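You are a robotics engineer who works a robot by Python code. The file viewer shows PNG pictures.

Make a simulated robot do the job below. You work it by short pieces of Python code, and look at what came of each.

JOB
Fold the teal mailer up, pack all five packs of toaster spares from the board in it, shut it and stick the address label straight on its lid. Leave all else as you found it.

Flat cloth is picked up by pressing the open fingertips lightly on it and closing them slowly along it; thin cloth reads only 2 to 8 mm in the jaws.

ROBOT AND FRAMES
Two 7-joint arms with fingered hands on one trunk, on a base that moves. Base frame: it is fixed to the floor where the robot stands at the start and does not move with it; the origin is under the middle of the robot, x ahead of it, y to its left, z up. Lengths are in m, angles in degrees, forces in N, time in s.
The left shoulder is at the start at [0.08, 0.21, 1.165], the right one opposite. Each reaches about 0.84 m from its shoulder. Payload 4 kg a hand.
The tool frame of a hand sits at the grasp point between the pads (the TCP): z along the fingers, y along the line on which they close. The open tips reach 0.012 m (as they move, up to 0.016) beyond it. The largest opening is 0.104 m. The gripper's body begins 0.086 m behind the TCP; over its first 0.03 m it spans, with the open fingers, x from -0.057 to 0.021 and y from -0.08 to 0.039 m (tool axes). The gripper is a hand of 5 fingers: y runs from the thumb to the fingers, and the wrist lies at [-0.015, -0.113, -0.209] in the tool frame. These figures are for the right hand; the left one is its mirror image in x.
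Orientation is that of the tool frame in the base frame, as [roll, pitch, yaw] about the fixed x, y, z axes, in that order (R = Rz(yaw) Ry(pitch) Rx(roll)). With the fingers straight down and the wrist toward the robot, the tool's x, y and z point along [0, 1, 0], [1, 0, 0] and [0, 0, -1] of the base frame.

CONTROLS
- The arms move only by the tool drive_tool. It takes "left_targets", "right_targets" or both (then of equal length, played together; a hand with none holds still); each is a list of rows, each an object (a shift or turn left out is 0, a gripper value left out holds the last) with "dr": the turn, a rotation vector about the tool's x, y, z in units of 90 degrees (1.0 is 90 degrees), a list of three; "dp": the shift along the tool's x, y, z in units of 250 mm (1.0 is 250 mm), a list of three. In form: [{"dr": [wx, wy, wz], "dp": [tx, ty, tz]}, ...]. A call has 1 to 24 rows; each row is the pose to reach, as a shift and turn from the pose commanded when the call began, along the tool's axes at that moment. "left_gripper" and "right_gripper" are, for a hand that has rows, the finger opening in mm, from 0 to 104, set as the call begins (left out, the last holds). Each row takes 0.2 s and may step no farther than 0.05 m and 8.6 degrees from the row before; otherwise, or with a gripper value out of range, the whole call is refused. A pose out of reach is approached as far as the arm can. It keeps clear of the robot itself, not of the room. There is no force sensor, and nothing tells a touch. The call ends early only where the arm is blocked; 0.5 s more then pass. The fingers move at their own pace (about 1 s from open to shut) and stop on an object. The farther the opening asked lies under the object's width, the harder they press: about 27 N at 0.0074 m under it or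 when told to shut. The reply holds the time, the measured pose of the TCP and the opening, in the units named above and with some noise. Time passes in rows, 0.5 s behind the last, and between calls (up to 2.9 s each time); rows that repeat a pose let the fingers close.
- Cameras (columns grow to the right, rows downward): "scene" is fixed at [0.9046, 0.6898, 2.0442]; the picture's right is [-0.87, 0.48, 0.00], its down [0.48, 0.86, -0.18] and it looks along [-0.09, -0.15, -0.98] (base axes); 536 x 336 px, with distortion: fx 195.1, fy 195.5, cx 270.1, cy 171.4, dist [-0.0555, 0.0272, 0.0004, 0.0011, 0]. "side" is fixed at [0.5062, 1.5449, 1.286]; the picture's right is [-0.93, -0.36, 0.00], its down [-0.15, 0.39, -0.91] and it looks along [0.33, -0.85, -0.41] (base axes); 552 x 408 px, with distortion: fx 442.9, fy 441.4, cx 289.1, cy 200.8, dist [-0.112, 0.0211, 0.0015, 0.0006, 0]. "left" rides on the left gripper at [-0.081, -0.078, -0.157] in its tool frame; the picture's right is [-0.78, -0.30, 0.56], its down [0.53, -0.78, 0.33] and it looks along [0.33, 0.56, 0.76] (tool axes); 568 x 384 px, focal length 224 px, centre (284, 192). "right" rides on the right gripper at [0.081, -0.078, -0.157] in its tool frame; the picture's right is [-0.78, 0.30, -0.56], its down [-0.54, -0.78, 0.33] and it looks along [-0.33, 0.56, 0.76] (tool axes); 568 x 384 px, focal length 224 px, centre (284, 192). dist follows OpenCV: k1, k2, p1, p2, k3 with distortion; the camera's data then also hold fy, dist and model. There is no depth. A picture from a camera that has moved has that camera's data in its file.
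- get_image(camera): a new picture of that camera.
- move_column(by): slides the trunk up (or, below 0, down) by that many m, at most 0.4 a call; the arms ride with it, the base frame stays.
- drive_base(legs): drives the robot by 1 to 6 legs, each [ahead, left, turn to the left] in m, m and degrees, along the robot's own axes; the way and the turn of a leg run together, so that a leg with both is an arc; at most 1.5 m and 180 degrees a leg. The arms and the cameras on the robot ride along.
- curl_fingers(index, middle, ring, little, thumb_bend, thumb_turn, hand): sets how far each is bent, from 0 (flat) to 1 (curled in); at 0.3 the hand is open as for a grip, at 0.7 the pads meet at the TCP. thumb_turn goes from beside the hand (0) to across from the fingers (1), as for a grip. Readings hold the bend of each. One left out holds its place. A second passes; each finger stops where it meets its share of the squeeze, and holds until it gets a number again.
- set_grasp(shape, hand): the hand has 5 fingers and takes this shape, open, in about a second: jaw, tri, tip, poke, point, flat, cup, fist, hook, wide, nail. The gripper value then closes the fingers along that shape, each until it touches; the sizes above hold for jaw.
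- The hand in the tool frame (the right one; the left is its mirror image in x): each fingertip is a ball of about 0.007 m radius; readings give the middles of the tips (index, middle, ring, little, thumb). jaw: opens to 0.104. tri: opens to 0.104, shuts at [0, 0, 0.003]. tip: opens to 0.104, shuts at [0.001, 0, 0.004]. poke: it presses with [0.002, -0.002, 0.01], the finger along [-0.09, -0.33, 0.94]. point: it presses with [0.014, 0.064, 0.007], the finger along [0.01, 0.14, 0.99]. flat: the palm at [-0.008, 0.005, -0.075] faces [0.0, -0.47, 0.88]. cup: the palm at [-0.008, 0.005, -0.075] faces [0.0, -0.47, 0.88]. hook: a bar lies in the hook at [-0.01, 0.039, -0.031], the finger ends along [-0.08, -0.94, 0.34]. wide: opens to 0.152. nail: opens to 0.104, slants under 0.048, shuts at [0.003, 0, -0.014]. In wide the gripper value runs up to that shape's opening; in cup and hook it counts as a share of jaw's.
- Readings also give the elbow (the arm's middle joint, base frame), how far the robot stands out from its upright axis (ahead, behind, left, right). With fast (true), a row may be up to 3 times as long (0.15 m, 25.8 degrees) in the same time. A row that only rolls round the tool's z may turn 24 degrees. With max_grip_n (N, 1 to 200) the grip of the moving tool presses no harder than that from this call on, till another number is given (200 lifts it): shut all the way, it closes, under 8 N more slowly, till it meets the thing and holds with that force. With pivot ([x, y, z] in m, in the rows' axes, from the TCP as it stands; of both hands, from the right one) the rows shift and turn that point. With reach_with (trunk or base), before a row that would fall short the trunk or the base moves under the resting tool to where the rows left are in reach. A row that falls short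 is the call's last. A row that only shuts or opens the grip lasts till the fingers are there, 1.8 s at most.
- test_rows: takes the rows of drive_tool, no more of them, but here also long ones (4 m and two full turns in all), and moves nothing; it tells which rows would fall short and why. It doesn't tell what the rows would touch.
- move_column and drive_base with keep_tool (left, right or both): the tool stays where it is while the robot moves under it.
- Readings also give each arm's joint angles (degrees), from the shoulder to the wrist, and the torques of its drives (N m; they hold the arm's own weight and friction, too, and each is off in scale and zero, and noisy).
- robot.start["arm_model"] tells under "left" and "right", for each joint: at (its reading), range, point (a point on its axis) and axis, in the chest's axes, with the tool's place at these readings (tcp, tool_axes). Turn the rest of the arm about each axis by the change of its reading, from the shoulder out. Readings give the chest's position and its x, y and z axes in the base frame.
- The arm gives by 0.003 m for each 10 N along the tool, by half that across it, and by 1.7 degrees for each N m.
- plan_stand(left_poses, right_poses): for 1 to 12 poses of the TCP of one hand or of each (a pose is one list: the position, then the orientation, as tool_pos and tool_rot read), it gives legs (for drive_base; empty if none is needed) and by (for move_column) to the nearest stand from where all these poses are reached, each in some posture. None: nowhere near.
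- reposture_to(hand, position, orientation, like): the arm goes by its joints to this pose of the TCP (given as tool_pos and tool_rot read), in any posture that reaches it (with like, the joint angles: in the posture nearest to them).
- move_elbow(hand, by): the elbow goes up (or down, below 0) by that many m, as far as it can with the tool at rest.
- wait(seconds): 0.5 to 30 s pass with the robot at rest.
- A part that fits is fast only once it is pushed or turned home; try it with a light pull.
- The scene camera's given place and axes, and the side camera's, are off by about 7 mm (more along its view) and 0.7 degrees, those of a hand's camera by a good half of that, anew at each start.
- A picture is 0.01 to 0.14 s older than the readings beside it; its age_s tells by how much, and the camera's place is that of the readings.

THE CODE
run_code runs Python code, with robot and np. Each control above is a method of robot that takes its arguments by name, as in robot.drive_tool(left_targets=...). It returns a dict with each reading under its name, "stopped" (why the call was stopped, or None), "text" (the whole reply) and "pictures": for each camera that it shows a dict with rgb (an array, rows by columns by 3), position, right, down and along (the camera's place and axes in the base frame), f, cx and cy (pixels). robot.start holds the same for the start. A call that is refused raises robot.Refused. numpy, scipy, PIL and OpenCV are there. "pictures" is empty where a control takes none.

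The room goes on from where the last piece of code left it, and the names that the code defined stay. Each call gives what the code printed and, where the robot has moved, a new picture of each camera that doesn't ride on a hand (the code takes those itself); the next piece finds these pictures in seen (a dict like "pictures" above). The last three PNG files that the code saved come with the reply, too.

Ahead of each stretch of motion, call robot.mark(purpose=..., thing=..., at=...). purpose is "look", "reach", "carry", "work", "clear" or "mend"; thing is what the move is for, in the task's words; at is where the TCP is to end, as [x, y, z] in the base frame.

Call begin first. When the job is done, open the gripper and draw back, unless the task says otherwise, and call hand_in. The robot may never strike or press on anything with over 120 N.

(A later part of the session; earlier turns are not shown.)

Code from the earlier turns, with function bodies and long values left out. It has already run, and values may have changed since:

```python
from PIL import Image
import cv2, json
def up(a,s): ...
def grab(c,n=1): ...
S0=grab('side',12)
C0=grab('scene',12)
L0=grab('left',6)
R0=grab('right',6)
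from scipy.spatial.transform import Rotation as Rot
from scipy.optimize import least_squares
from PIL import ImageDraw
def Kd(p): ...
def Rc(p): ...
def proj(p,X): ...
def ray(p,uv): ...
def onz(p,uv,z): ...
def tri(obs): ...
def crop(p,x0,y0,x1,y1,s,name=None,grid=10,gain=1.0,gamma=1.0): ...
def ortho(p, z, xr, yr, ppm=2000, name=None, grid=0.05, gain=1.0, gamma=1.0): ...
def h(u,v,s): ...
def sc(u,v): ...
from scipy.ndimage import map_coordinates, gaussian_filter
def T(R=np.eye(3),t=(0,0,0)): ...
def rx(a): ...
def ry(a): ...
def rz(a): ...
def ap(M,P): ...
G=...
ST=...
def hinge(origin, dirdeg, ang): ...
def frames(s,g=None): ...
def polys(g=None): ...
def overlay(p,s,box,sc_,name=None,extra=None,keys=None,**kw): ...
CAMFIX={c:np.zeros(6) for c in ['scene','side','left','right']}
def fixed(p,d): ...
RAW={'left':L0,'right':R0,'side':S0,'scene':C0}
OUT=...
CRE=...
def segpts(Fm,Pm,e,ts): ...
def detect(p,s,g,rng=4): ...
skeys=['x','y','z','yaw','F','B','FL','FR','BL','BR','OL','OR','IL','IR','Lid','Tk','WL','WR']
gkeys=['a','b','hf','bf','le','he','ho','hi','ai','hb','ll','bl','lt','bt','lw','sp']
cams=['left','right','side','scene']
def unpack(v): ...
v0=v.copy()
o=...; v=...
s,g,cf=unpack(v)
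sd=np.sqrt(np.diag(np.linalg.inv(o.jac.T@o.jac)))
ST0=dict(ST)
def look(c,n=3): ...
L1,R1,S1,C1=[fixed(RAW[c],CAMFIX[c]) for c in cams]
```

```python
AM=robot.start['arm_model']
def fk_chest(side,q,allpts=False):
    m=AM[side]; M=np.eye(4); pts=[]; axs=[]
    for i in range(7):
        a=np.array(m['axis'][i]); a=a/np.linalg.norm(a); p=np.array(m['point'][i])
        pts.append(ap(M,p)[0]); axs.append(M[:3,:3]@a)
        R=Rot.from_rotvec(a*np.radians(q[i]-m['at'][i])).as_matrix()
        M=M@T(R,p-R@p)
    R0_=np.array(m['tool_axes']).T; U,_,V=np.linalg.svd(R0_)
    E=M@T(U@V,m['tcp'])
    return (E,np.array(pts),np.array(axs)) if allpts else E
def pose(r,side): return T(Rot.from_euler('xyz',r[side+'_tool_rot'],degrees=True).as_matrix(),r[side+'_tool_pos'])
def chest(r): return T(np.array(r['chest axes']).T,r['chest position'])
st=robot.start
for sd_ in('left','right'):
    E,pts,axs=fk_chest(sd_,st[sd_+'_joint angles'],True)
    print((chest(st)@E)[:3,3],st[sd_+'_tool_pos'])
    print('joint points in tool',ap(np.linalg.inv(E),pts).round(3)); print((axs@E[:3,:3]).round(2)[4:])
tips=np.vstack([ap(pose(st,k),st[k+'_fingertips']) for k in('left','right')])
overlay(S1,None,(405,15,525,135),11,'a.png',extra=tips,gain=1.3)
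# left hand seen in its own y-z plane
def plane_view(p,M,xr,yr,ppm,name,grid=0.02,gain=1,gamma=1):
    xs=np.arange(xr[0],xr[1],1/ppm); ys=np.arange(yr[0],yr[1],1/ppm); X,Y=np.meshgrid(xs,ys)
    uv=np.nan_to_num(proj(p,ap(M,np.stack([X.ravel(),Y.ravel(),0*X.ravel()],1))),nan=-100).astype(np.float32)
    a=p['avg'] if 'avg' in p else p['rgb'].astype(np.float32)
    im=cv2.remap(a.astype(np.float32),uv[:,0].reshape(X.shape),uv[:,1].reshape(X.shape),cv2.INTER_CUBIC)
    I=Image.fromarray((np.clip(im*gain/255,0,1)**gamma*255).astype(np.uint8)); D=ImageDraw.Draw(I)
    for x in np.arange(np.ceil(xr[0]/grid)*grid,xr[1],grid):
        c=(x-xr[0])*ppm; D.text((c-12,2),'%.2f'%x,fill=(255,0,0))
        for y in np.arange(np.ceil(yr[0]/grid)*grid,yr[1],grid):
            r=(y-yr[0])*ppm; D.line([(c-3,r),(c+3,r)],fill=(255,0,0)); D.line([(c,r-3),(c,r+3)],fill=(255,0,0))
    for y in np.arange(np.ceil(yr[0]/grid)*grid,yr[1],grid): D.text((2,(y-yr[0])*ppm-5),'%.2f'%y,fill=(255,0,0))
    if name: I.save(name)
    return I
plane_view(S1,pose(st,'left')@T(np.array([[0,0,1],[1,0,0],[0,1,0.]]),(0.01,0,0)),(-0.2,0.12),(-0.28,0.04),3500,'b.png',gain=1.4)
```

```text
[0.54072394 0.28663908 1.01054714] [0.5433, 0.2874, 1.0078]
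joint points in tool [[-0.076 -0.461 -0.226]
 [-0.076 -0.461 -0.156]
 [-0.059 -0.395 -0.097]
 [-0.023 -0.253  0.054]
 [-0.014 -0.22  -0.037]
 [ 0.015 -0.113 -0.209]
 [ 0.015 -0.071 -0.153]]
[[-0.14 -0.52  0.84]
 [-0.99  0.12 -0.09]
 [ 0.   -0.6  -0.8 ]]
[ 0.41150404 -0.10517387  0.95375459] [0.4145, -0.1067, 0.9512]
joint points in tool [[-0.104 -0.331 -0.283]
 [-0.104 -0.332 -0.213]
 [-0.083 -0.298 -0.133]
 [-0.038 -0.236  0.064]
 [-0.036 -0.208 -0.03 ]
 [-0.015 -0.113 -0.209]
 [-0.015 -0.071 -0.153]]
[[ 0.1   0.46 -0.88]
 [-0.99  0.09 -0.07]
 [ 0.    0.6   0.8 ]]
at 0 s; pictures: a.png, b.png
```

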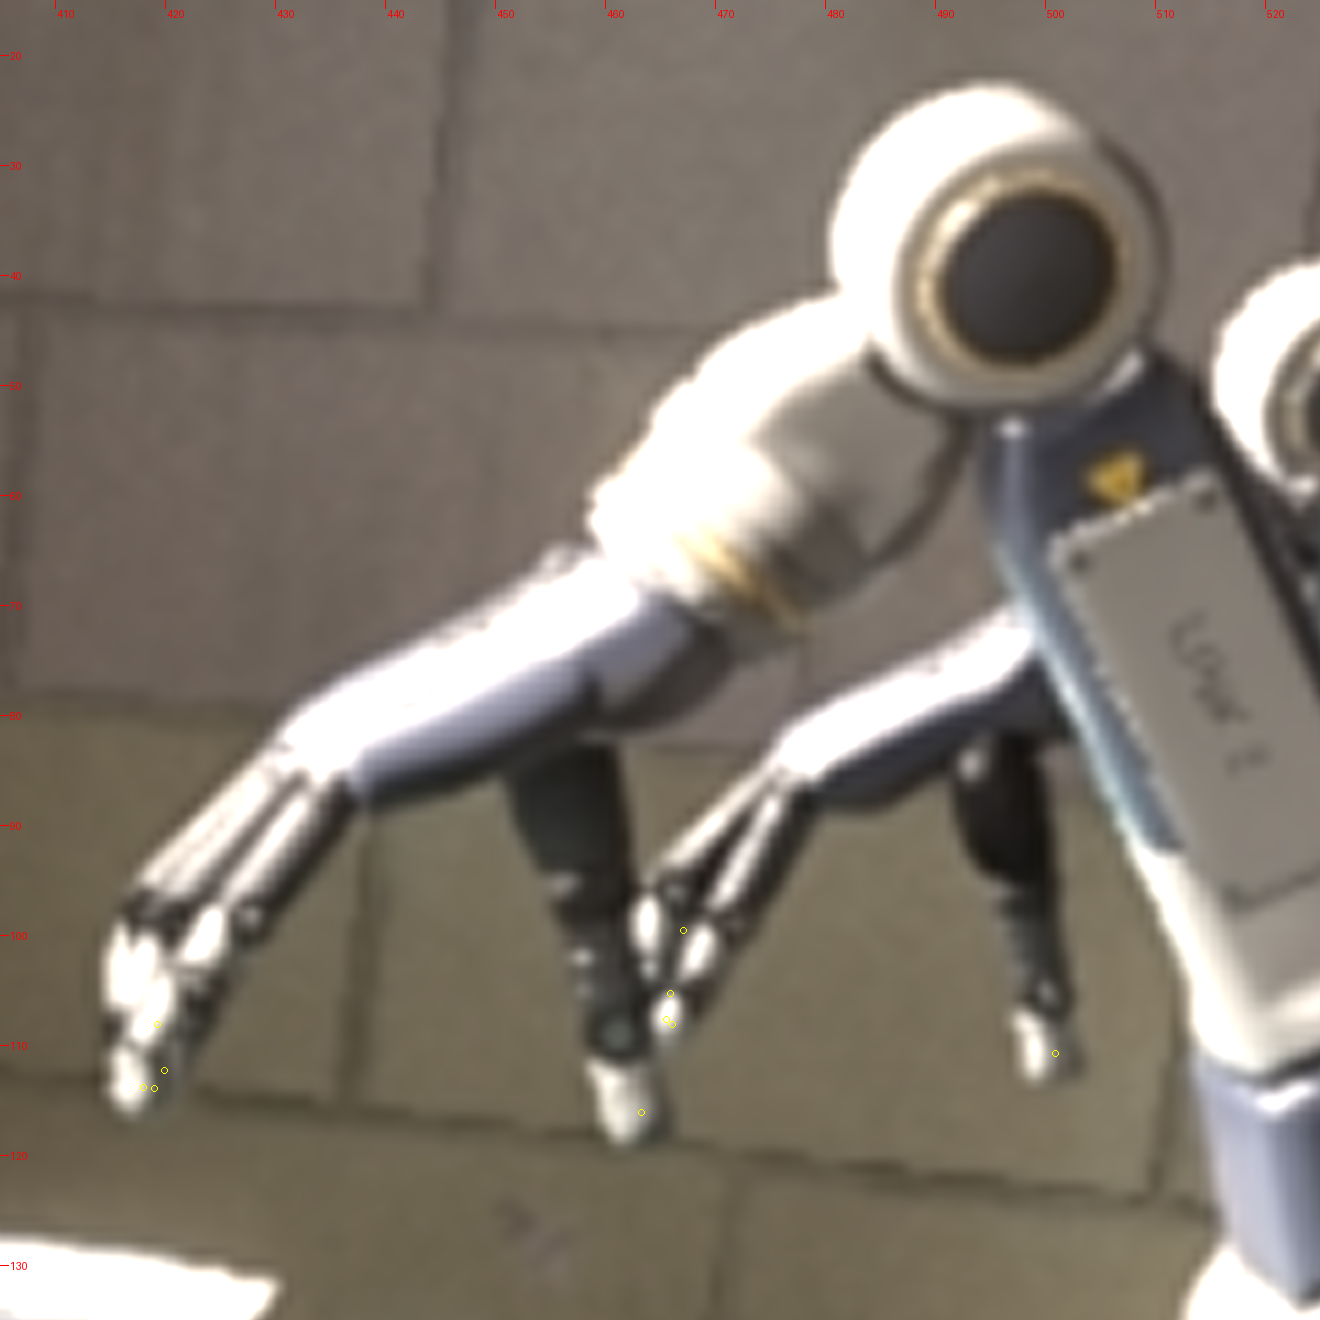

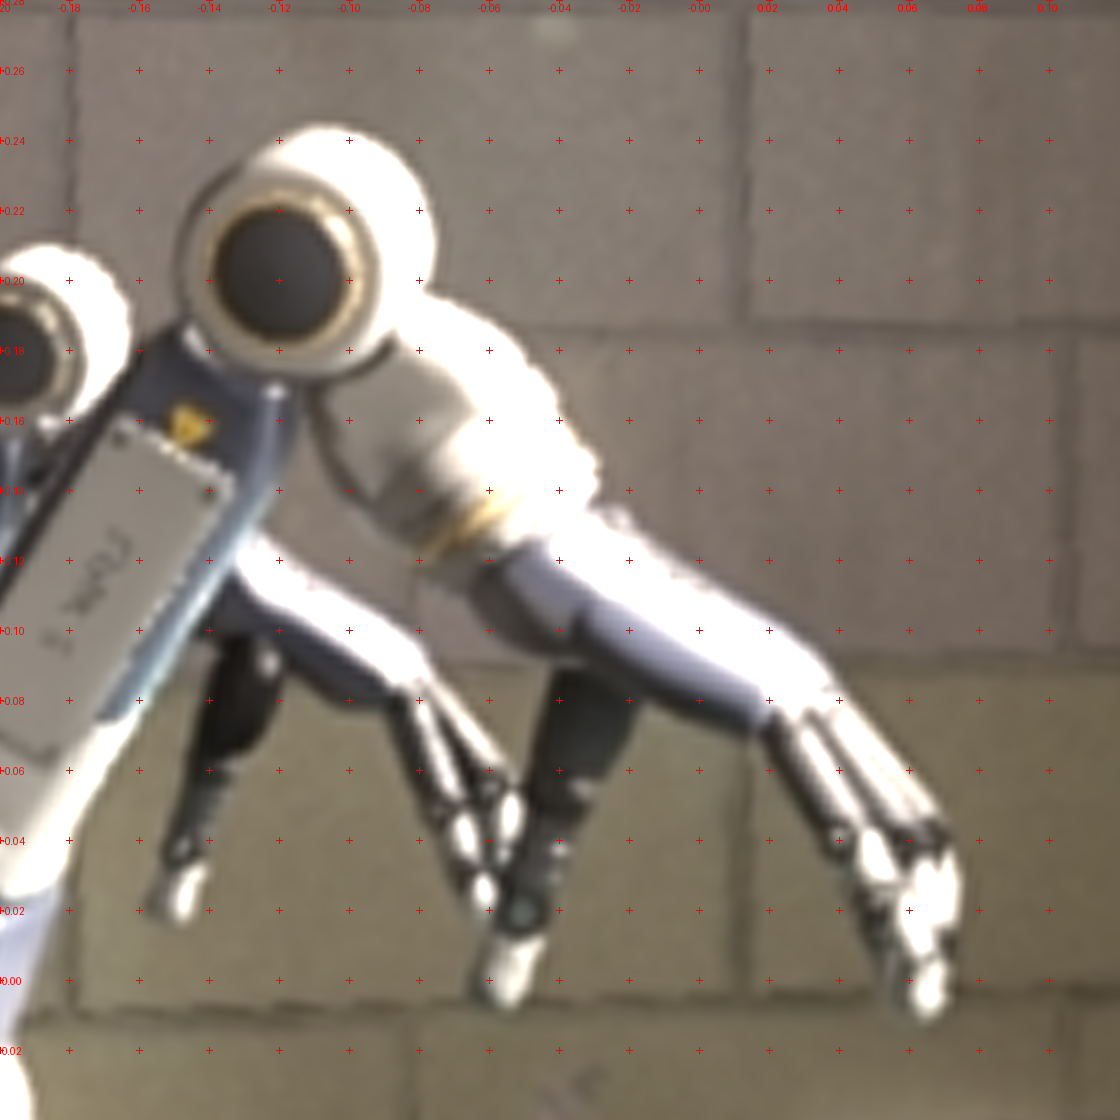

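```python
# table edge from the hand pictures
def edge_pts(p,P0,P1,z,n=25,rng=8):
    out=[]
    lum=p['avg'].mean(2)
    for t in np.linspace(0,1,n):
        X=np.array([*(np.array(P0)*(1-t)+np.array(P1)*t),z]); uv=proj(p,[X,X+[0.01,0,0]])
        if not np.isfinite(uv).all() or uv.min()<10 or uv[:,0].max()>lum.shape[1]-10 or uv[:,1].max()>lum.shape[0]-10: continue
        d=uv[1]-uv[0]; d/=np.linalg.norm(d); ss=np.arange(-rng,rng,.1); Q=uv[0]+ss[:,None]*d
        pr=map_coordinates(gaussian_filter(lum,0.6),[Q[:,1],Q[:,0]],order=1); gr=np.gradient(pr); i=np.argmax(gr)
        out.append(onz(p,Q[i],z)[0][:2])
    return np.array(out)
ZT=0.761
e1=edge_pts(L1,(0.492,0.08),(0.508,0.25),ZT); e2=edge_pts(R1,(0.46,-0.18),(0.505,0.22),ZT); e3=edge_pts(C1,(0.54,0.55),(0.61,1.2),ZT,rng=4)
for e in (e1,e2,e3,np.vstack([e1,e2,e3])):
    c=np.polyfit(e[:,1],e[:,0],1); print(c,np.degrees(np.arctan(c[0])),np.polyval(c,0.3),np.std(e[:,0]-np.polyval(c,e[:,1])))
RNG={s_:np.array(AM[s_]['range']) for s_ in('left','right')}
def ik(side,Ech,q0,iters=60,margin=2):
    q=np.array(q0,float); lo,hi=RNG[side][:,0]+margin,RNG[side][:,1]-margin
    for it in range(iters):
        E,pts,axs=fk_chest(side,q,True)
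        e=np.r_[Ech[:3,3]-E[:3,3],0.25*Rot.from_matrix(Ech[:3,:3]@E[:3,:3].T).as_rotvec()]
        if np.linalg.norm(e)<2e-4: break
        J=np.vstack([np.cross(axs,E[:3,3]-pts).T,0.25*axs.T]); w=np.ones(7)
        for k in range(3):
            Jw=J*w; dq=w*(Jw.T@np.linalg.solve(Jw@Jw.T+1e-4*np.eye(6),e))
            bad=((q<=lo+1e-6)&(dq<0))|((q>=hi-1e-6)&(dq>0))
            if not bad.any(): break
            w[bad]=0
        dq=np.degrees(dq); dq*=min(1,12/(np.abs(dq).max()+1e-9)); q=np.clip(q+dq,lo,hi)
    return q,np.linalg.norm(e),pts
RDOWN=np.array([[0,1,0],[1,0,0],[0,0,-1.]])
def ori(yaw=0,pitch=0,roll=0):
    # yaw: heading of tool y; pitch>0: fingers swing forward/up (wrist lower); roll about the heading
    return rz(yaw)@rx(roll)@ry(-pitch)@RDOWN
def at(point,R,local=(0,0,0)): return T(R,np.array(point,float)-R@np.array(local,float))
def chest_at(x,y,hd,z=1.166): return T(rz(hd),(x,y,z))
def tryik(side,E,C,q0=None):
    q,e,pts=ik(side,np.linalg.inv(C)@E,q0 if q0 is not None else AM[side]['at'],150)
    return 'err %.3f q %s elbow %s'%(e,np.round(q).astype(int).tolist(),ap(C,pts[3])[0].round(2))
TB=T(rz(-6.2),(0.514,0.30,ZT))   # table frame, origin on the front edge
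def tb(x,y,z): return ap(TB,[x,y,z])[0]
for back in (0.50,0.45,0.40):
  for zc in (1.166,):
    C=TB@T(np.eye(3),(-back,0,zc-ZT)); print('back',back,zc,C[:3,3].round(3))
    print(' L press0',tryik('left',at((0.70,0.31,0.775),ori(-70)),C))
    print(' L press1',tryik('left',at(tb(0.11,0,0.012),ori(-6.2-72)),C))
    print(' R under ',tryik('right',at(tb(-0.055,-0.04,-0.02),ori(-6.2+25,5),(0,0.106,-0.019)),C))
    print(' R over  ',tryik('right',at(tb(0.04,-0.04,0.06),ori(-6.2+15),(0,0.106,-0.019)),C))
    print(' R grip  ',tryik('right',at(tb(0.01,0.08,0.055),ori(-6.2)),C))
    print(' L back  ',tryik('left',at(tb(0.21,0.10,0.008),ori(-6.2-80),(0,0.106,-0.019)),C))
    print(' L side  ',tryik('left',at(tb(0.08,0.26,0.008),ori(-6.2-90),(0,0.106,-0.019)),C))
    print(' L pinch ',tryik('left',at(tb(0.08,0.12,0.03),ori(-6.2-90)),C))
```

```text
[0.11001207 0.47664049] 6.2779816825264065 0.5096441129313591 0.00027413199778665283
[0.107471   0.47618862] 6.134090777008618 0.5084299241925704 0.00029475213660970105
[0.10970872 0.4772784 ] 6.26080809761473 0.5101910118647087 0.0013325832732172648
[0.11067378 0.47636328] 6.315438957328862 0.5095654152123248 0.0008588468159107629
back 0.5 1.166 [0.017 0.354 1.166]
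 L press0 err 0.003 q [-7, 70, -6, 4, 42, -57, -72] elbow [0.39 0.49 1.05]
 L press1 err 0.000 q [-7, 51, -11, 39, 41, -71, -64] elbow [0.33 0.51 0.96]
 R under  err 0.000 q [-39, -23, 13, 111, 3, -47, 3] elbow [-0.04  0.07  0.9 ]
 R over   err 0.000 q [-34, 6, 14, 109, -5, -78, 5] elbow [0.08 0.15 0.87]
 R grip   err 0.000 q [-45, 33, 6, 77, -26, -80, 37] elbow [0.19 0.23 0.9 ]
 L back   err 0.040 q [10, 69, -8, 4, 46, -70, -101] elbow [0.39 0.58 1.04]
 L side   err 0.016 q [28, 68, -9, 4, 41, -89, -122] elbow [0.37 0.66 1.04]
 L pinch  err 0.000 q [7, 51, -10, 43, 45, -92, -88] elbow [0.34 0.56 0.96]
back 0.45 1.166 [0.067 0.349 1.166]
 L press0 err 0.000 q [-5, 52, -9, 37, 39, -69, -60] elbow [0.39 0.51 0.97]
 L press1 err 0.000 q [-5, 40, -12, 58, 39, -76, -58] elbow [0.34 0.52 0.93]
 R under  err 0.000 q [-41, -32, 7, 116, -6, -43, 14] elbow [-0.03  0.03  0.92]
 R over   err 0.000 q [-38, -3, 12, 118, -6, -78, 11] elbow [0.09 0.11 0.87]
 R grip   err 0.000 q [-48, 27, 4, 86, -27, -85, 40] elbow [0.21 0.21 0.89]
 L back   err 0.006 q [11, 68, -6, 4, 44, -75, -102] elbow [0.44 0.57 1.04]
 L side   err 0.000 q [32, 57, -8, 24, 39, -99, -118] elbow [0.38 0.66 0.99]
 L pinch  err 0.000 q [9, 40, -11, 61, 44, -98, -83] elbow [0.34 0.56 0.93]
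back 0.4 1.166 [0.116 0.343 1.166]
 L press0 err 0.000 q [-3, 41, -11, 57, 36, -74, -54] elbow [0.4  0.52 0.93]
 L press1 err 0.000 q [-5, 31, -13, 72, 37, -80, -54] elbow [0.35 0.52 0.9 ]
 R under  err 0.000 q [-41, -42, -1, 119, -19, -39, 27] elbow [-0.    0.    0.95]
 R over   err 0.000 q [-42, -13, 8, 125, -10, -77, 19] elbow [0.1  0.08 0.88]
 R grip   err 0.000 q [-53, 21, 1, 94, -28, -90, 45] elbow [0.23 0.19 0.88]
 L back   err 0.000 q [14, 51, -7, 35, 43, -87, -93] elbow [0.43 0.58 0.96]
 L side   err 0.000 q [36, 45, -8, 45, 38, -108, -115] elbow [0.39 0.64 0.94]
 L pinch  err 0.000 q [10, 31, -10, 75, 44, -102, -80] elbow [0.35 0.56 0.9 ]
at 0 s; pictures: none, as the robot has not moved
```

```python
TB=T(rz(-6.3),(0.5096,0.30,ZT))
def BF(s): return T(rz(s['yaw']),(s['x'],s['y'],ZT))
FLAT=(0,0.105,-0.02)
def keyposes(Bn):
    B0=BF(ST0)
    Lp=[B0@at((0.03,0.0,0.012),ori(-75)),Bn@at((0.03,0.0,0.012),ori(-75)),
        Bn@at((0.19,0.20,0.01),ori(-88,10),FLAT),Bn@at((0.19,0.09,0.01),ori(-88,10),FLAT),Bn@at((0.07,0.09,0.07),ori(-95,5),FLAT),
        Bn@at((-0.04,0.27,-0.01),ori(-85,0),FLAT),Bn@at((0,0.118,0.03),ori(-90))]
    Rp=[Bn@at((-0.17,0.0,-0.03),ori(10,5),FLAT),Bn@at((-0.13,0.0,-0.03),ori(10,5),FLAT),Bn@at((-0.05,0.0,0.06),ori(10,0),FLAT),
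        Bn@at((-0.076,0.07,0.06),ori(0)),Bn@at((-0.076,0.07,0.11),ori(0,0,7)),Bn@at((-0.03,0.03,0.008),ori(0,-15),(0,0.059,0.004))]
    return Lp,Rp
def score(C,Lp,Rp,verbose=False):
    tot=0
    for side,PP in(('left',Lp),('right',Rp)):
        q=AM[side]['at']
        for E in PP:
            q,e,pts=ik(side,np.linalg.inv(C)@E,q,80)
            m=np.minimum(q-RNG[side][:,0],RNG[side][:,1]-q)
            tot+=e*100+np.sum(np.clip((25-m)/25,0,1)**2)
            if verbose: print(side,'%.3f'%e,np.round(q).astype(int),ap(np.linalg.inv(TB)@C,pts[[3,5]]).round(2).tolist())
            q=np.array(q); q[3]=max(q[3],25)
    return tot
best=[]
for psi in (15,25):
  Bn=TB@T(rz(psi),(0.076*np.cos(np.radians(psi))+0.12*np.sin(np.radians(psi))-0.002,0.03,0))
  Lp,Rp=keyposes(Bn)
  for back in (0.38,0.42,0.46):
    for yy in (0.0,0.08,0.16):
        for hd in (0,-15,-30):
            C=TB@T(rz(hd),(-back,yy,1.166-ZT)); best.append((round(score(C,Lp,Rp),2),psi,back,yy,hd))
best.sort(); print(best[:25])
_,psi,back,yy,hd=best[0]
Bn=TB@T(rz(psi),(0.076*np.cos(np.radians(psi))+0.12*np.sin(np.radians(psi))-0.002,0.03,0)); Lp,Rp=keyposes(Bn)
score(TB@T(rz(hd),(-back,yy,1.166-ZT)),Lp,Rp,True)
print(np.linalg.inv(TB)@BF(ST0))
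```

```text
[(np.float64(0.11), 25, 0.46, 0.16, -15), (np.float64(0.17), 25, 0.42, 0.16, -15), (np.float64(0.21), 25, 0.38, 0.16, -15), (np.float64(0.29), 25, 0.38, 0.16, 0), (np.float64(0.33), 25, 0.42, 0.08, 0), (np.float64(0.37), 25, 0.42, 0.16, 0), (np.float64(0.45), 25, 0.46, 0.16, -30), (np.float64(0.55), 15, 0.42, 0.16, -15), (np.float64(0.56), 25, 0.42, 0.16, -30), (np.float64(0.6), 25, 0.46, 0.08, -15), (np.float64(0.67), 25, 0.38, 0.08, 0), (np.float64(0.69), 25, 0.38, 0.16, -30), (np.float64(0.74), 15, 0.38, 0.16, -15), (np.float64(0.88), 25, 0.42, 0.08, -15), (np.float64(1.02), 15, 0.46, 0.16, -15), (np.float64(1.03), 15, 0.46, 0.16, -30), (np.float64(1.22), 25, 0.38, 0.0, 0), (np.float64(1.23), 25, 0.38, 0.08, -15), (np.float64(1.3), 15, 0.38, 0.08, 0), (np.float64(1.37), 15, 0.38, 0.16, 0), (np.float64(1.38), 15, 0.42, 0.08, -15), (np.float64(1.38), 15, 0.42, 0.16, -30), (np.float64(1.67), 15, 0.38, 0.16, -30), (np.float64(1.87), 25, 0.42, 0.08, -30), (np.float64(1.97), 25, 0.42, 0.0, -15)]
left 0.000 [ -6  55  -8  31  34 -60 -50] [[-0.11, 0.26, 0.22], [0.16, 0.13, 0.22]]
left 0.000 [ -6  38 -10  61  20 -64 -23] [[-0.17, 0.29, 0.16], [0.08, 0.14, 0.22]]
left 0.000 [ 36  38   2  48  46 -84 -90] [[-0.17, 0.4, 0.16], [0.11, 0.52, 0.16]]
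left 0.000 [ 24  43   1  41  46 -73 -82] [[-0.14, 0.37, 0.17], [0.15, 0.42, 0.16]]
left 0.000 [ 21  29  -4  78  42 -91 -66] [[-0.2, 0.36, 0.13], [0.08, 0.37, 0.24]]
left 0.000 [ 37  -8   6 107  38 -96 -83] [[-0.39, 0.32, 0.11], [-0.13, 0.45, 0.18]]
left 0.000 [ 14  24 -18  86  33 -81 -42] [[-0.23, 0.35, 0.12], [0.03, 0.25, 0.24]]
right 0.000 [-22  -6  33  97  41 -73 -66] [[-0.49, -0.06, 0.11], [-0.22, -0.19, 0.14]]
right 0.000 [-24   0  32  93  37 -71 -63] [[-0.46, -0.06, 0.11], [-0.18, -0.17, 0.14]]
right 0.000 [-26  21  28  94  19 -88 -49] [[-0.35, -0.04, 0.12], [-0.1, -0.13, 0.25]]
right 0.000 [-41  25  21  91   4 -80 -21] [[-0.34, -0.01, 0.13], [-0.08, -0.0, 0.27]]
right 0.000 [-38  32  23  93   8 -91 -20] [[-0.31, -0.0, 0.14], [-0.07, -0.02, 0.32]]
right 0.000 [-34  34  20  75  -2 -88 -25] [[-0.3, -0.01, 0.15], [-0.02, -0.02, 0.26]]
[[ 0.98884353 -0.14895796  0.          0.16457363]
 [ 0.14895796  0.98884353  0.          0.01939312]
 [ 0.          0.          1.          0.        ]
 [ 0.          0.          0.          1.        ]]
at 0 s; pictures: none, as the robot has not moved
```

```python
ortho(C1,0.0,(-1.0,0.9),(-0.6,1.7),450,'a.png',grid=0.2,gain=1.2)
print('white table',onz(C1,[[391,92],[425,158],[536,128]],0.74).round(2),'feet',onz(C1,[[365,126],[386,167]],0.0).round(2))
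from scipy.interpolate import PchipInterpolator, CubicSpline
from scipy.spatial.transform import Slerp, RotationSpline
LAST=robot.start
CMD={k:pose(LAST,k) for k in('left','right')}
def inv(M): return np.linalg.inv(M)
def dist(A,B): return np.linalg.norm(A[:3,3]-B[:3,3]),np.degrees(Rot.from_matrix(A[:3,:3].T@B[:3,:3]).magnitude())
def path(E0,wps,v=0.04,w=7.5,n=None,ease=0.35):
    """poses, one per row, from E0 through the waypoints; v (m) and w (deg) a row, may be lists (one per leg)"""
    Es=[E0]+list(wps); m=len(wps)
    vv=np.broadcast_to(v,(m,)); ww=np.broadcast_to(w,(m,))
    c=[max(dist(Es[i],Es[i+1])[0]/vv[i],dist(Es[i],Es[i+1])[1]/ww[i],1e-3) for i in range(m)]
    s=np.r_[0,np.cumsum(c)]
    P_=PchipInterpolator(s,np.array([E[:3,3] for E in Es]))
    sl=Slerp(s,Rot.from_matrix([E[:3,:3] for E in Es]))
    N=n or max(1,int(np.ceil(s[-1]*(1+ease*0.3)-1e-6)))
    while True:
        t=np.arange(1,N+1)/N; t=(1-ease)*t+ease*(t*t*(3-2*t)); t=np.clip(t*s[-1],0,s[-1])
        out=[T(sl(x).as_matrix(),P_(x)) for x in t]
        st_=[dist(a,b) for a,b in zip([E0]+out[:-1],out)]
        if max(x[0] for x in st_)<0.0495 and max(x[1] for x in st_)<8.5: return out
        N+=1
def rows(E0,Es):
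    out=[]
    for E in Es:
        D=inv(E0)@E
        out.append({'dp':(D[:3,3]/0.25).tolist(),'dr':(Rot.from_matrix(D[:3,:3]).as_rotvec(degrees=True)/90).tolist()})
    return out
def report(r,Fr=None):
    Fr=np.eye(4) if Fr is None else Fr
    for k in('left','right'):
        E=pose(r,k); d=(E[:3,3]-CMD[k][:3,3])*1000
        print(k,'pos',ap(inv(Fr),E[:3,3])[0].round(4),'lag mm',(Fr[:3,:3].T@d).round(1),'deg %.1f'%dist(E,CMD[k])[1],'gap',r[k+'_finger_gap'],'q',np.round(r[k+'_joint angles']).astype(int).tolist(),'tq',r[k+'_joint torques'])
    print('t',r['time_s'],'stopped',r['stopped'])
def note_reply(r):
    global LAST
    LAST=r
    extra=[l for l in r['text'].split('\n') if not any(l.startswith(x) for x in('time_s','left_','right_','trunk travel','robot x','stands out','chest '))]
    if extra: print('reply:',extra)
def play(left=None,right=None,lg=None,rg=None,quiet=False,**kw):
    seq={'left':left,'right':right}; seq={k:list(v) for k,v in seq.items() if v is not None}
    N=max(len(v) for v in seq.values())
    for k in seq: seq[k]+= [seq[k][-1]]*(N-len(seq[k]))
    nc=int(np.ceil(N/24)); cuts=np.linspace(0,N,nc+1).round().astype(int)
    for j in range(nc):
        a={k+'_targets':rows(CMD[k],v[cuts[j]:cuts[j+1]]) for k,v in seq.items()}
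        if j==0:
            if lg is not None: a['left_gripper']=lg
            if rg is not None: a['right_gripper']=rg
        r=robot.drive_tool(**a,**kw); note_reply(r)
        for k,v in seq.items(): CMD[k]=v[cuts[j+1]-1]
        if r['stopped']:
            print('STOPPED',r['stopped']); report(r)
            for k in seq: CMD[k]=pose(r,k)
            return r
    if not quiet: report(r,globals().get('BX'))
    return r
def test(left=None,right=None,step=1):
    for k,v in(('left',left),('right',right)):
        if v is None: continue
        v=list(v)
        if len(v)>24: v=[v[i] for i in np.linspace(0,len(v)-1,24).round().astype(int)]
        r=robot.test_rows(**{k+'_targets':rows(CMD[k],v)}); print(k,r['text'])
def resync(r,sides=('left','right')):
    for k in sides: CMD[k]=pose(r,k)
def leg_to(x,y,hd):
    c=chest(LAST); h0=np.degrees(np.arctan2(c[1,0],c[0,0])); d=rz(-h0)[:2,:2]@(np.array([x,y])-np.array(LAST['robot x, y, heading'][:2]))
    th=np.radians(hd-h0)
    V=np.eye(2) if abs(th)<1e-6 else np.array([[np.sin(th),-(1-np.cos(th))],[1-np.cos(th),np.sin(th)]])/th
    a=np.linalg.solve(V,d); return [float(a[0]),float(a[1]),float(hd-h0)]
print(tb(-0.44,0.13,0),leg_to(*tb(-0.44,0.13,0)[:2],-18.3))
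```

```text
white table [[-0.28  0.39  0.74]
 [-0.2   0.92  0.74]
 [-1.    1.11  0.74]] feet [[-0.45  0.43  0.  ]
 [-0.39  0.93  0.  ]]
[0.08652264 0.47749802 0.761     ] [0.006156849959894413, 0.489248917503852, -18.3]
at 0 s; pictures: a.png
```

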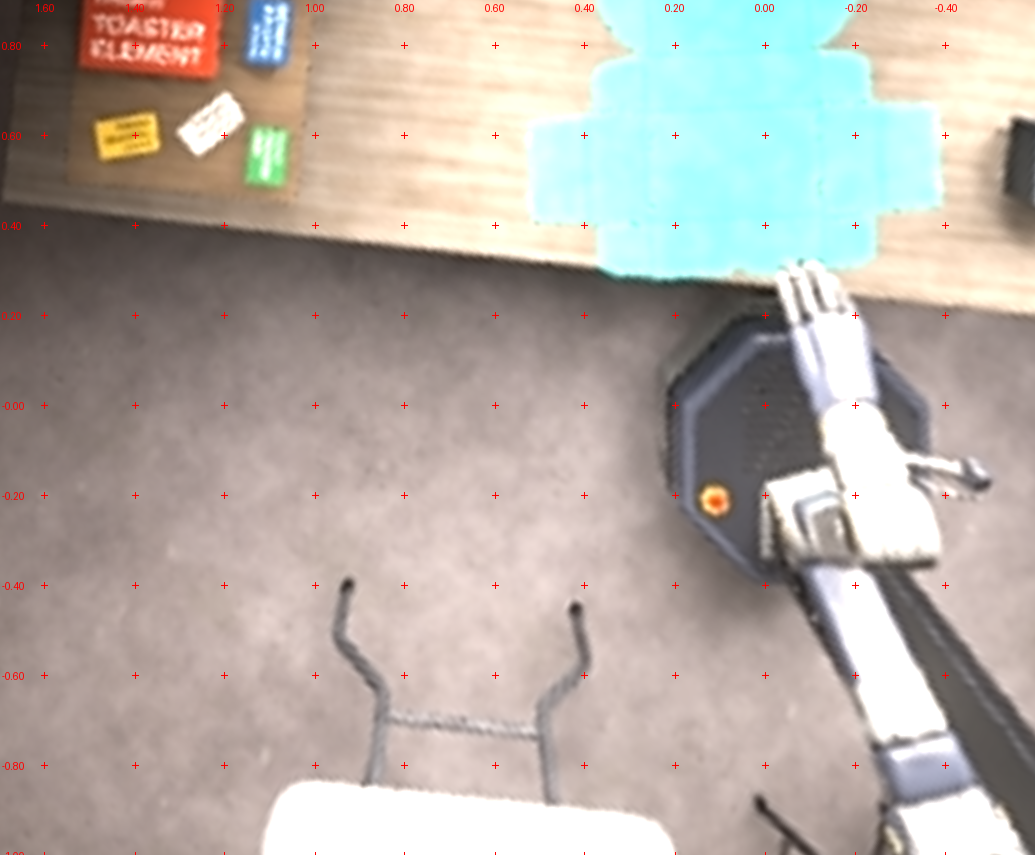

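```python
robot.mark(purpose='reach',thing='teal mailer',at=[0.69,0.58,1.0])
r=robot.drive_base(legs=[leg_to(*tb(-0.44,0.13,0)[:2],-18.3)]); note_reply(r); resync(r); print(r['text'])
L2=look('left',4); R2=look('right',4)
overlay(L2,ST,(0,0,568,384),2.4,'a.png'); overlay(R2,ST,(0,0,568,384),2.4,'b.png')
```

```text
time_s: 3.1
left_tool_pos: [0.6906, 0.5747, 1.0092]
left_tool_rot: [-179.9, -0.2, 71.4]
left_finger_gap: 0.1037
left_shape: jaw
left_bend: [0.3, 0.3, 0.3, 0.3, 0.3, 0.97]
left_fingertips: [[-0.0052, 0.0582, 0.0027], [0.0104, 0.059, 0.0041], [0.0282, 0.0602, -0.0001], [0.0435, 0.057, -0.0194], [-0.0007, -0.0589, 0.0021]]
left_joint angles: [14.5, 49.6, 0.3, 98.0, 9.2, -111.2, -8.6]
left_joint torques: [0.13, 11.16, 1.53, 3.07, 0.12, 0.86, -0.16]
left_elbow: [0.4428, 0.6374, 0.957]
right_tool_pos: [0.4433, 0.2438, 0.9518]
right_tool_rot: [-179.9, 0.0, 71.4]
right_finger_gap: 0.1036
right_shape: jaw
right_bend: [0.3, 0.3, 0.3, 0.3, 0.3, 0.97]
right_fingertips: [[0.0053, 0.0581, 0.0024], [-0.0113, 0.0598, 0.0044], [-0.0281, 0.0593, -0.0007], [-0.0429, 0.0575, -0.0192], [-0.0002, -0.0595, 0.0021]]
right_joint angles: [-32.7, 26.6, 11.8, 126.1, -19.3, -115.1, 6.3]
right_joint torques: [-0.75, 8.59, -0.59, 3.32, -0.18, 1.17, 0.23]
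right_elbow: [0.204, 0.2866, 0.8864]
trunk travel left (down, up): [-0.54, 0.3]
robot x, y, heading: [0.0823, 0.4779, -18.5]
stands out: [0.62, 0.27, 0.348, 0.3]
chest position: [0.0867, 0.4763, 1.1655]
chest axes: [[0.948, -0.3183, -0.0026], [0.3183, 0.948, 0.001], [0.0021, -0.0018, 1.0]]
at 3 s; pictures: scene, side, a.png, b.png
```

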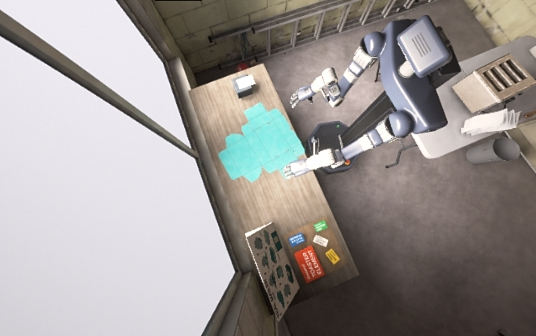

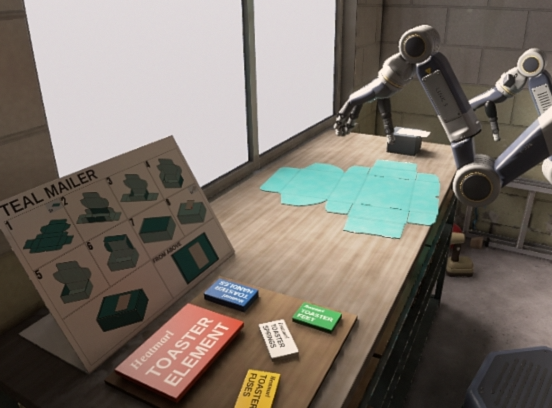

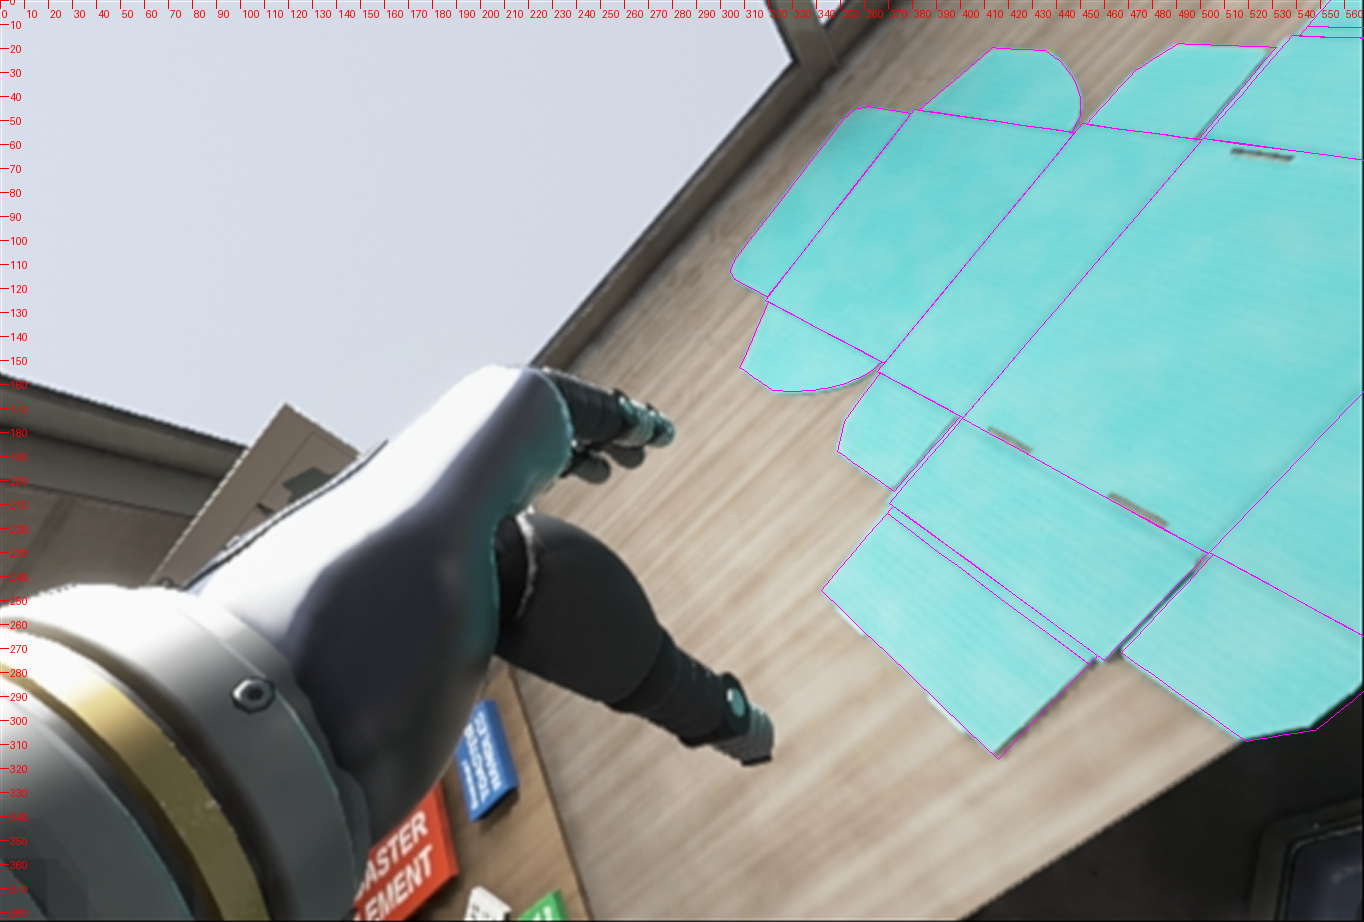

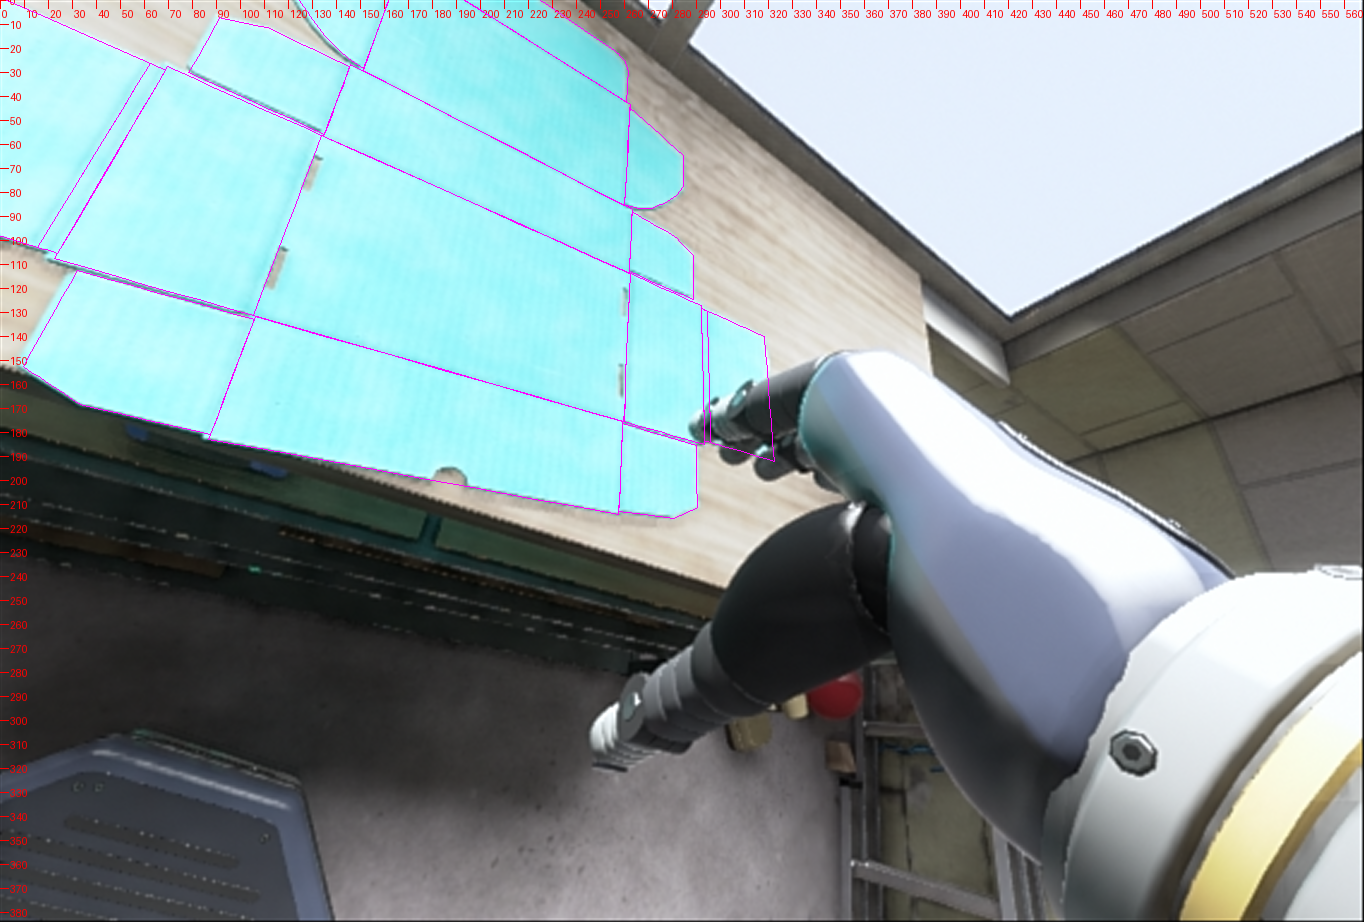

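```python
VIEWS=[('left',L0),('right',R0),('side',S0),('scene',C0),('left',L2['raw']),('right',R2['raw']),('side',grab('side',6)),('scene',grab('scene',6))]
skeys=['x','y','z','yaw']; gkeys=['a','b','hf','bf','le','he','ho','hi','ai','hb','ll','bl','lt','bt','lw','sp']
def bundle(VIEWS):
    nv=len(VIEWS)
    v=np.r_[[ST0[k] for k in skeys],[G[k] for k in gkeys],np.concatenate([CAMFIX[c] for c in cams]),np.zeros(6*nv)]; v0=v.copy()
    n0=len(skeys)+len(gkeys)
    def un(v):
        s=dict(ST0); g=dict(G)
        for i,k in enumerate(skeys): s[k]=v[i]
        for i,k in enumerate(gkeys): g[k]=v[len(skeys)+i]
        return s,g,{c:v[n0+6*i:][:6] for i,c in enumerate(cams)},v[n0+24:].reshape(-1,6)
    for it in range(2):
        s,g,cf,pv=un(v)
        OB=[detect(fixed(p,cf[c]+pv[i]),s,g,4 if c!='scene' else 3) for i,(c,p) in enumerate(VIEWS)]
        def res(v):
            s,g,cf,pv=un(v);Fm=frames(s,g);Pm=polys(g);r=[]
            for j,(c,p0) in enumerate(VIEWS):
                p=fixed(p0,cf[c]+pv[j]); X=np.array([segpts(Fm,Pm,o[0],[o[1]])[0] for o in OB[j]]); uv=proj(p,X)
                r+=[(uv[i]-o[2])@o[3]/(0.3 if c in('left','right') else 0.45) for i,o in enumerate(OB[j])]
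                k=1 if c in('left','right') else 0.01
                r+=list(pv[j][:3]/np.radians(0.08*k))+list(pv[j][3:]/(0.0004*k))
            for c in cams:
                k=1 if c in('side','scene') else 0.55
                r+=list(cf[c][:3]/np.radians(0.45*k))+list(cf[c][3:]/(np.array([.004,.004,.007])*k))
            r+=list((v[len(skeys):n0]-v0[len(skeys):n0])/0.003)
            return np.array(r)
        o=least_squares(res,v,loss='soft_l1',x_scale=np.r_[[.001]*3,1,[.001]*len(gkeys),[.003]*24,[.0005]*(6*nv)],max_nfev=15); v=o.x
    sd=np.sqrt(np.diag(np.linalg.inv(o.jac.T@o.jac)))
    for i,k in enumerate(skeys+gkeys): print(k,round(v[i],4),round(sd[i],4),end=' | ')
    s,g,cf,pv=un(v); print('\nrms',np.sqrt(np.mean(o.fun**2)),{c:(np.degrees(cf[c][:3]).round(2),cf[c][3:].round(4)) for c in cams})
    return s,g,cf
s,g,cf=bundle(VIEWS)
G.update(g); ST0.update(s); ST=dict(ST0); CAMFIX.update({c:cf[c].copy() for c in cams})
crop(R2,235,270,295,330,14,'a.png',gain=1.3); crop(L2,270,270,330,330,14,'b.png',gain=1.5)
```

```text
x 0.6773 0.0019 | y 0.3006 0.0015 | z 0.7609 0.0023 | yaw 2.2828 0.1072 | a 0.0765 0.0003 | b 0.1217 0.0008 | hf 0.0789 0.0004 | bf 0.12 0.0003 | le 0.0727 0.0002 | he 0.0763 0.0003 | ho 0.0799 0.0008 | hi 0.0759 0.0004 | ai 0.0726 0.0002 | hb 0.079 0.0004 | ll 0.1497 0.0006 | bl 0.1119 0.0003 | lt 0.0714 0.0006 | bt 0.1076 0.0003 | lw 0.0693 0.0003 | sp 0.0071 0.0003 | 
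rms 0.9382265376505783 {'left': (array([ 0.42, -0.14, -0.09]), array([-0.0002, -0.0018, -0.003 ])), 'right': (array([ 0.09, -0.24, -0.46]), array([0.0002, 0.0011, 0.0042])), 'side': (array([ 0.02,  0.21, -0.47]), array([-0.0011,  0.0001, -0.0067])), 'scene': (array([0.18, 0.11, 0.38]), array([-0.001 ,  0.0015,  0.0034]))}
at 3 s; pictures: a.png, b.png
```

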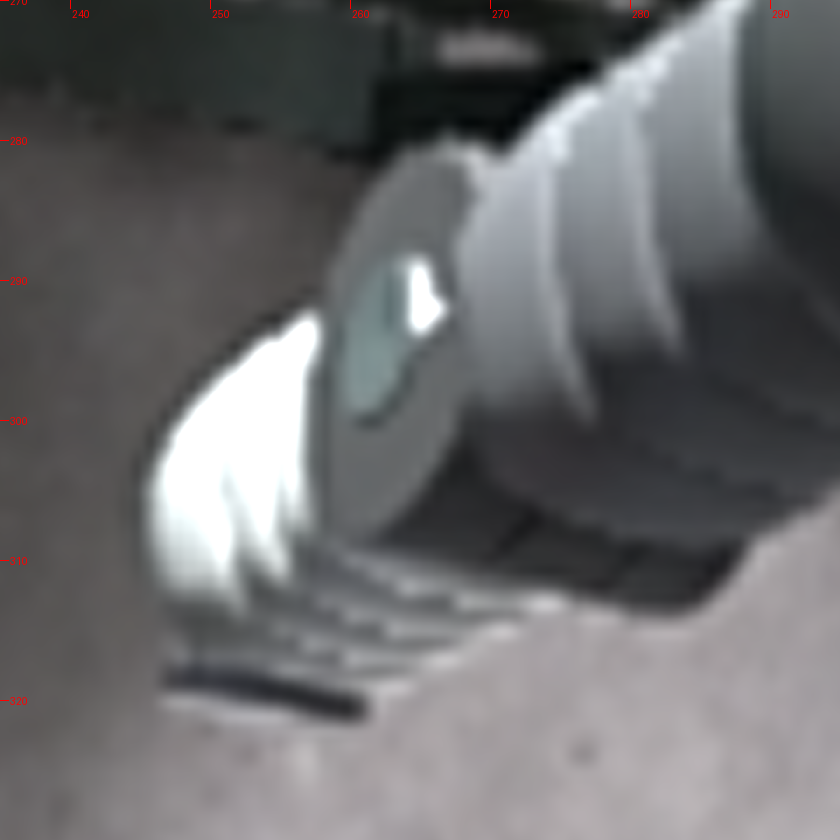

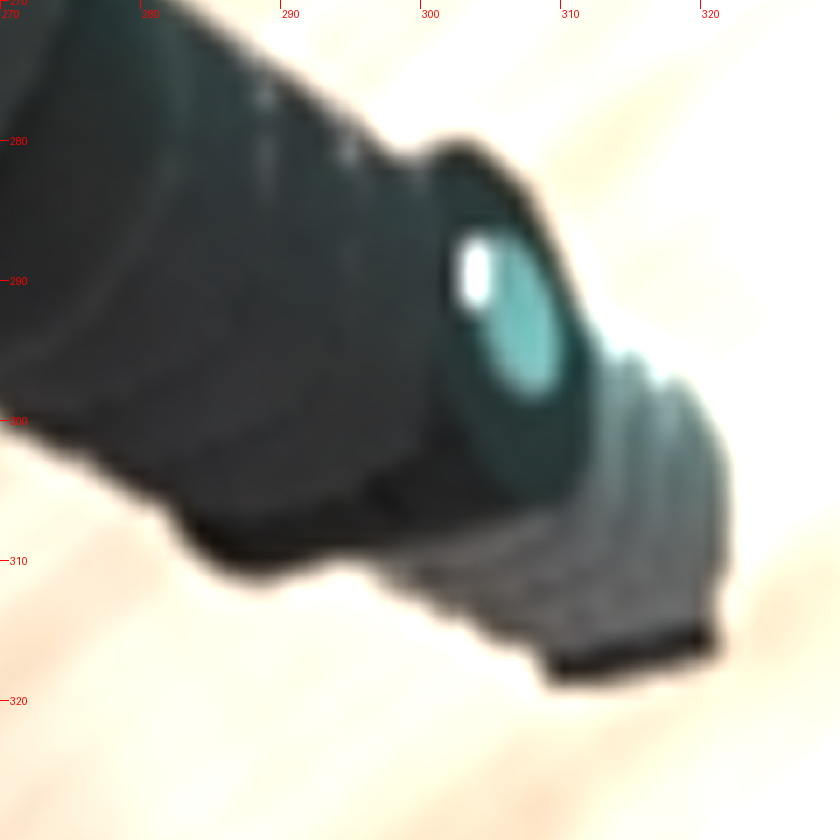

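```python
robot.mark(purpose='reach',thing='teal mailer front wall',at=[0.36,0.30,0.76])
r=robot.curl_fingers(index=0,middle=0,ring=0,little=0,thumb_bend=0.6,thumb_turn=0,hand='right'); note_reply(r)
print(r['right_bend'],r['right_fingertips'],r['right_shape'],r['right_finger_gap'])
R3=look('right',3); C3=look('scene',6); S3=look('side',6)
tips=ap(pose(r,'right'),r['right_fingertips'])
overlay(R3,None,(130,60,568,384),2.6,'a.png',extra=tips)
overlay(C3,None,(275,55,355,125),11,'b.png',extra=tips)
```

```text
[0.14, 0.01, 0.0, 0.14, 0.37, 0.84] [[0.0097, 0.0795, -0.0076], [-0.0109, 0.1056, -0.0192], [-0.0331, 0.0971, -0.0255], [-0.0497, 0.0672, -0.0266], [0.042, -0.0258, -0.0018]] fingers 0.0951
at 5 s; pictures: scene, side, a.png, b.png
```

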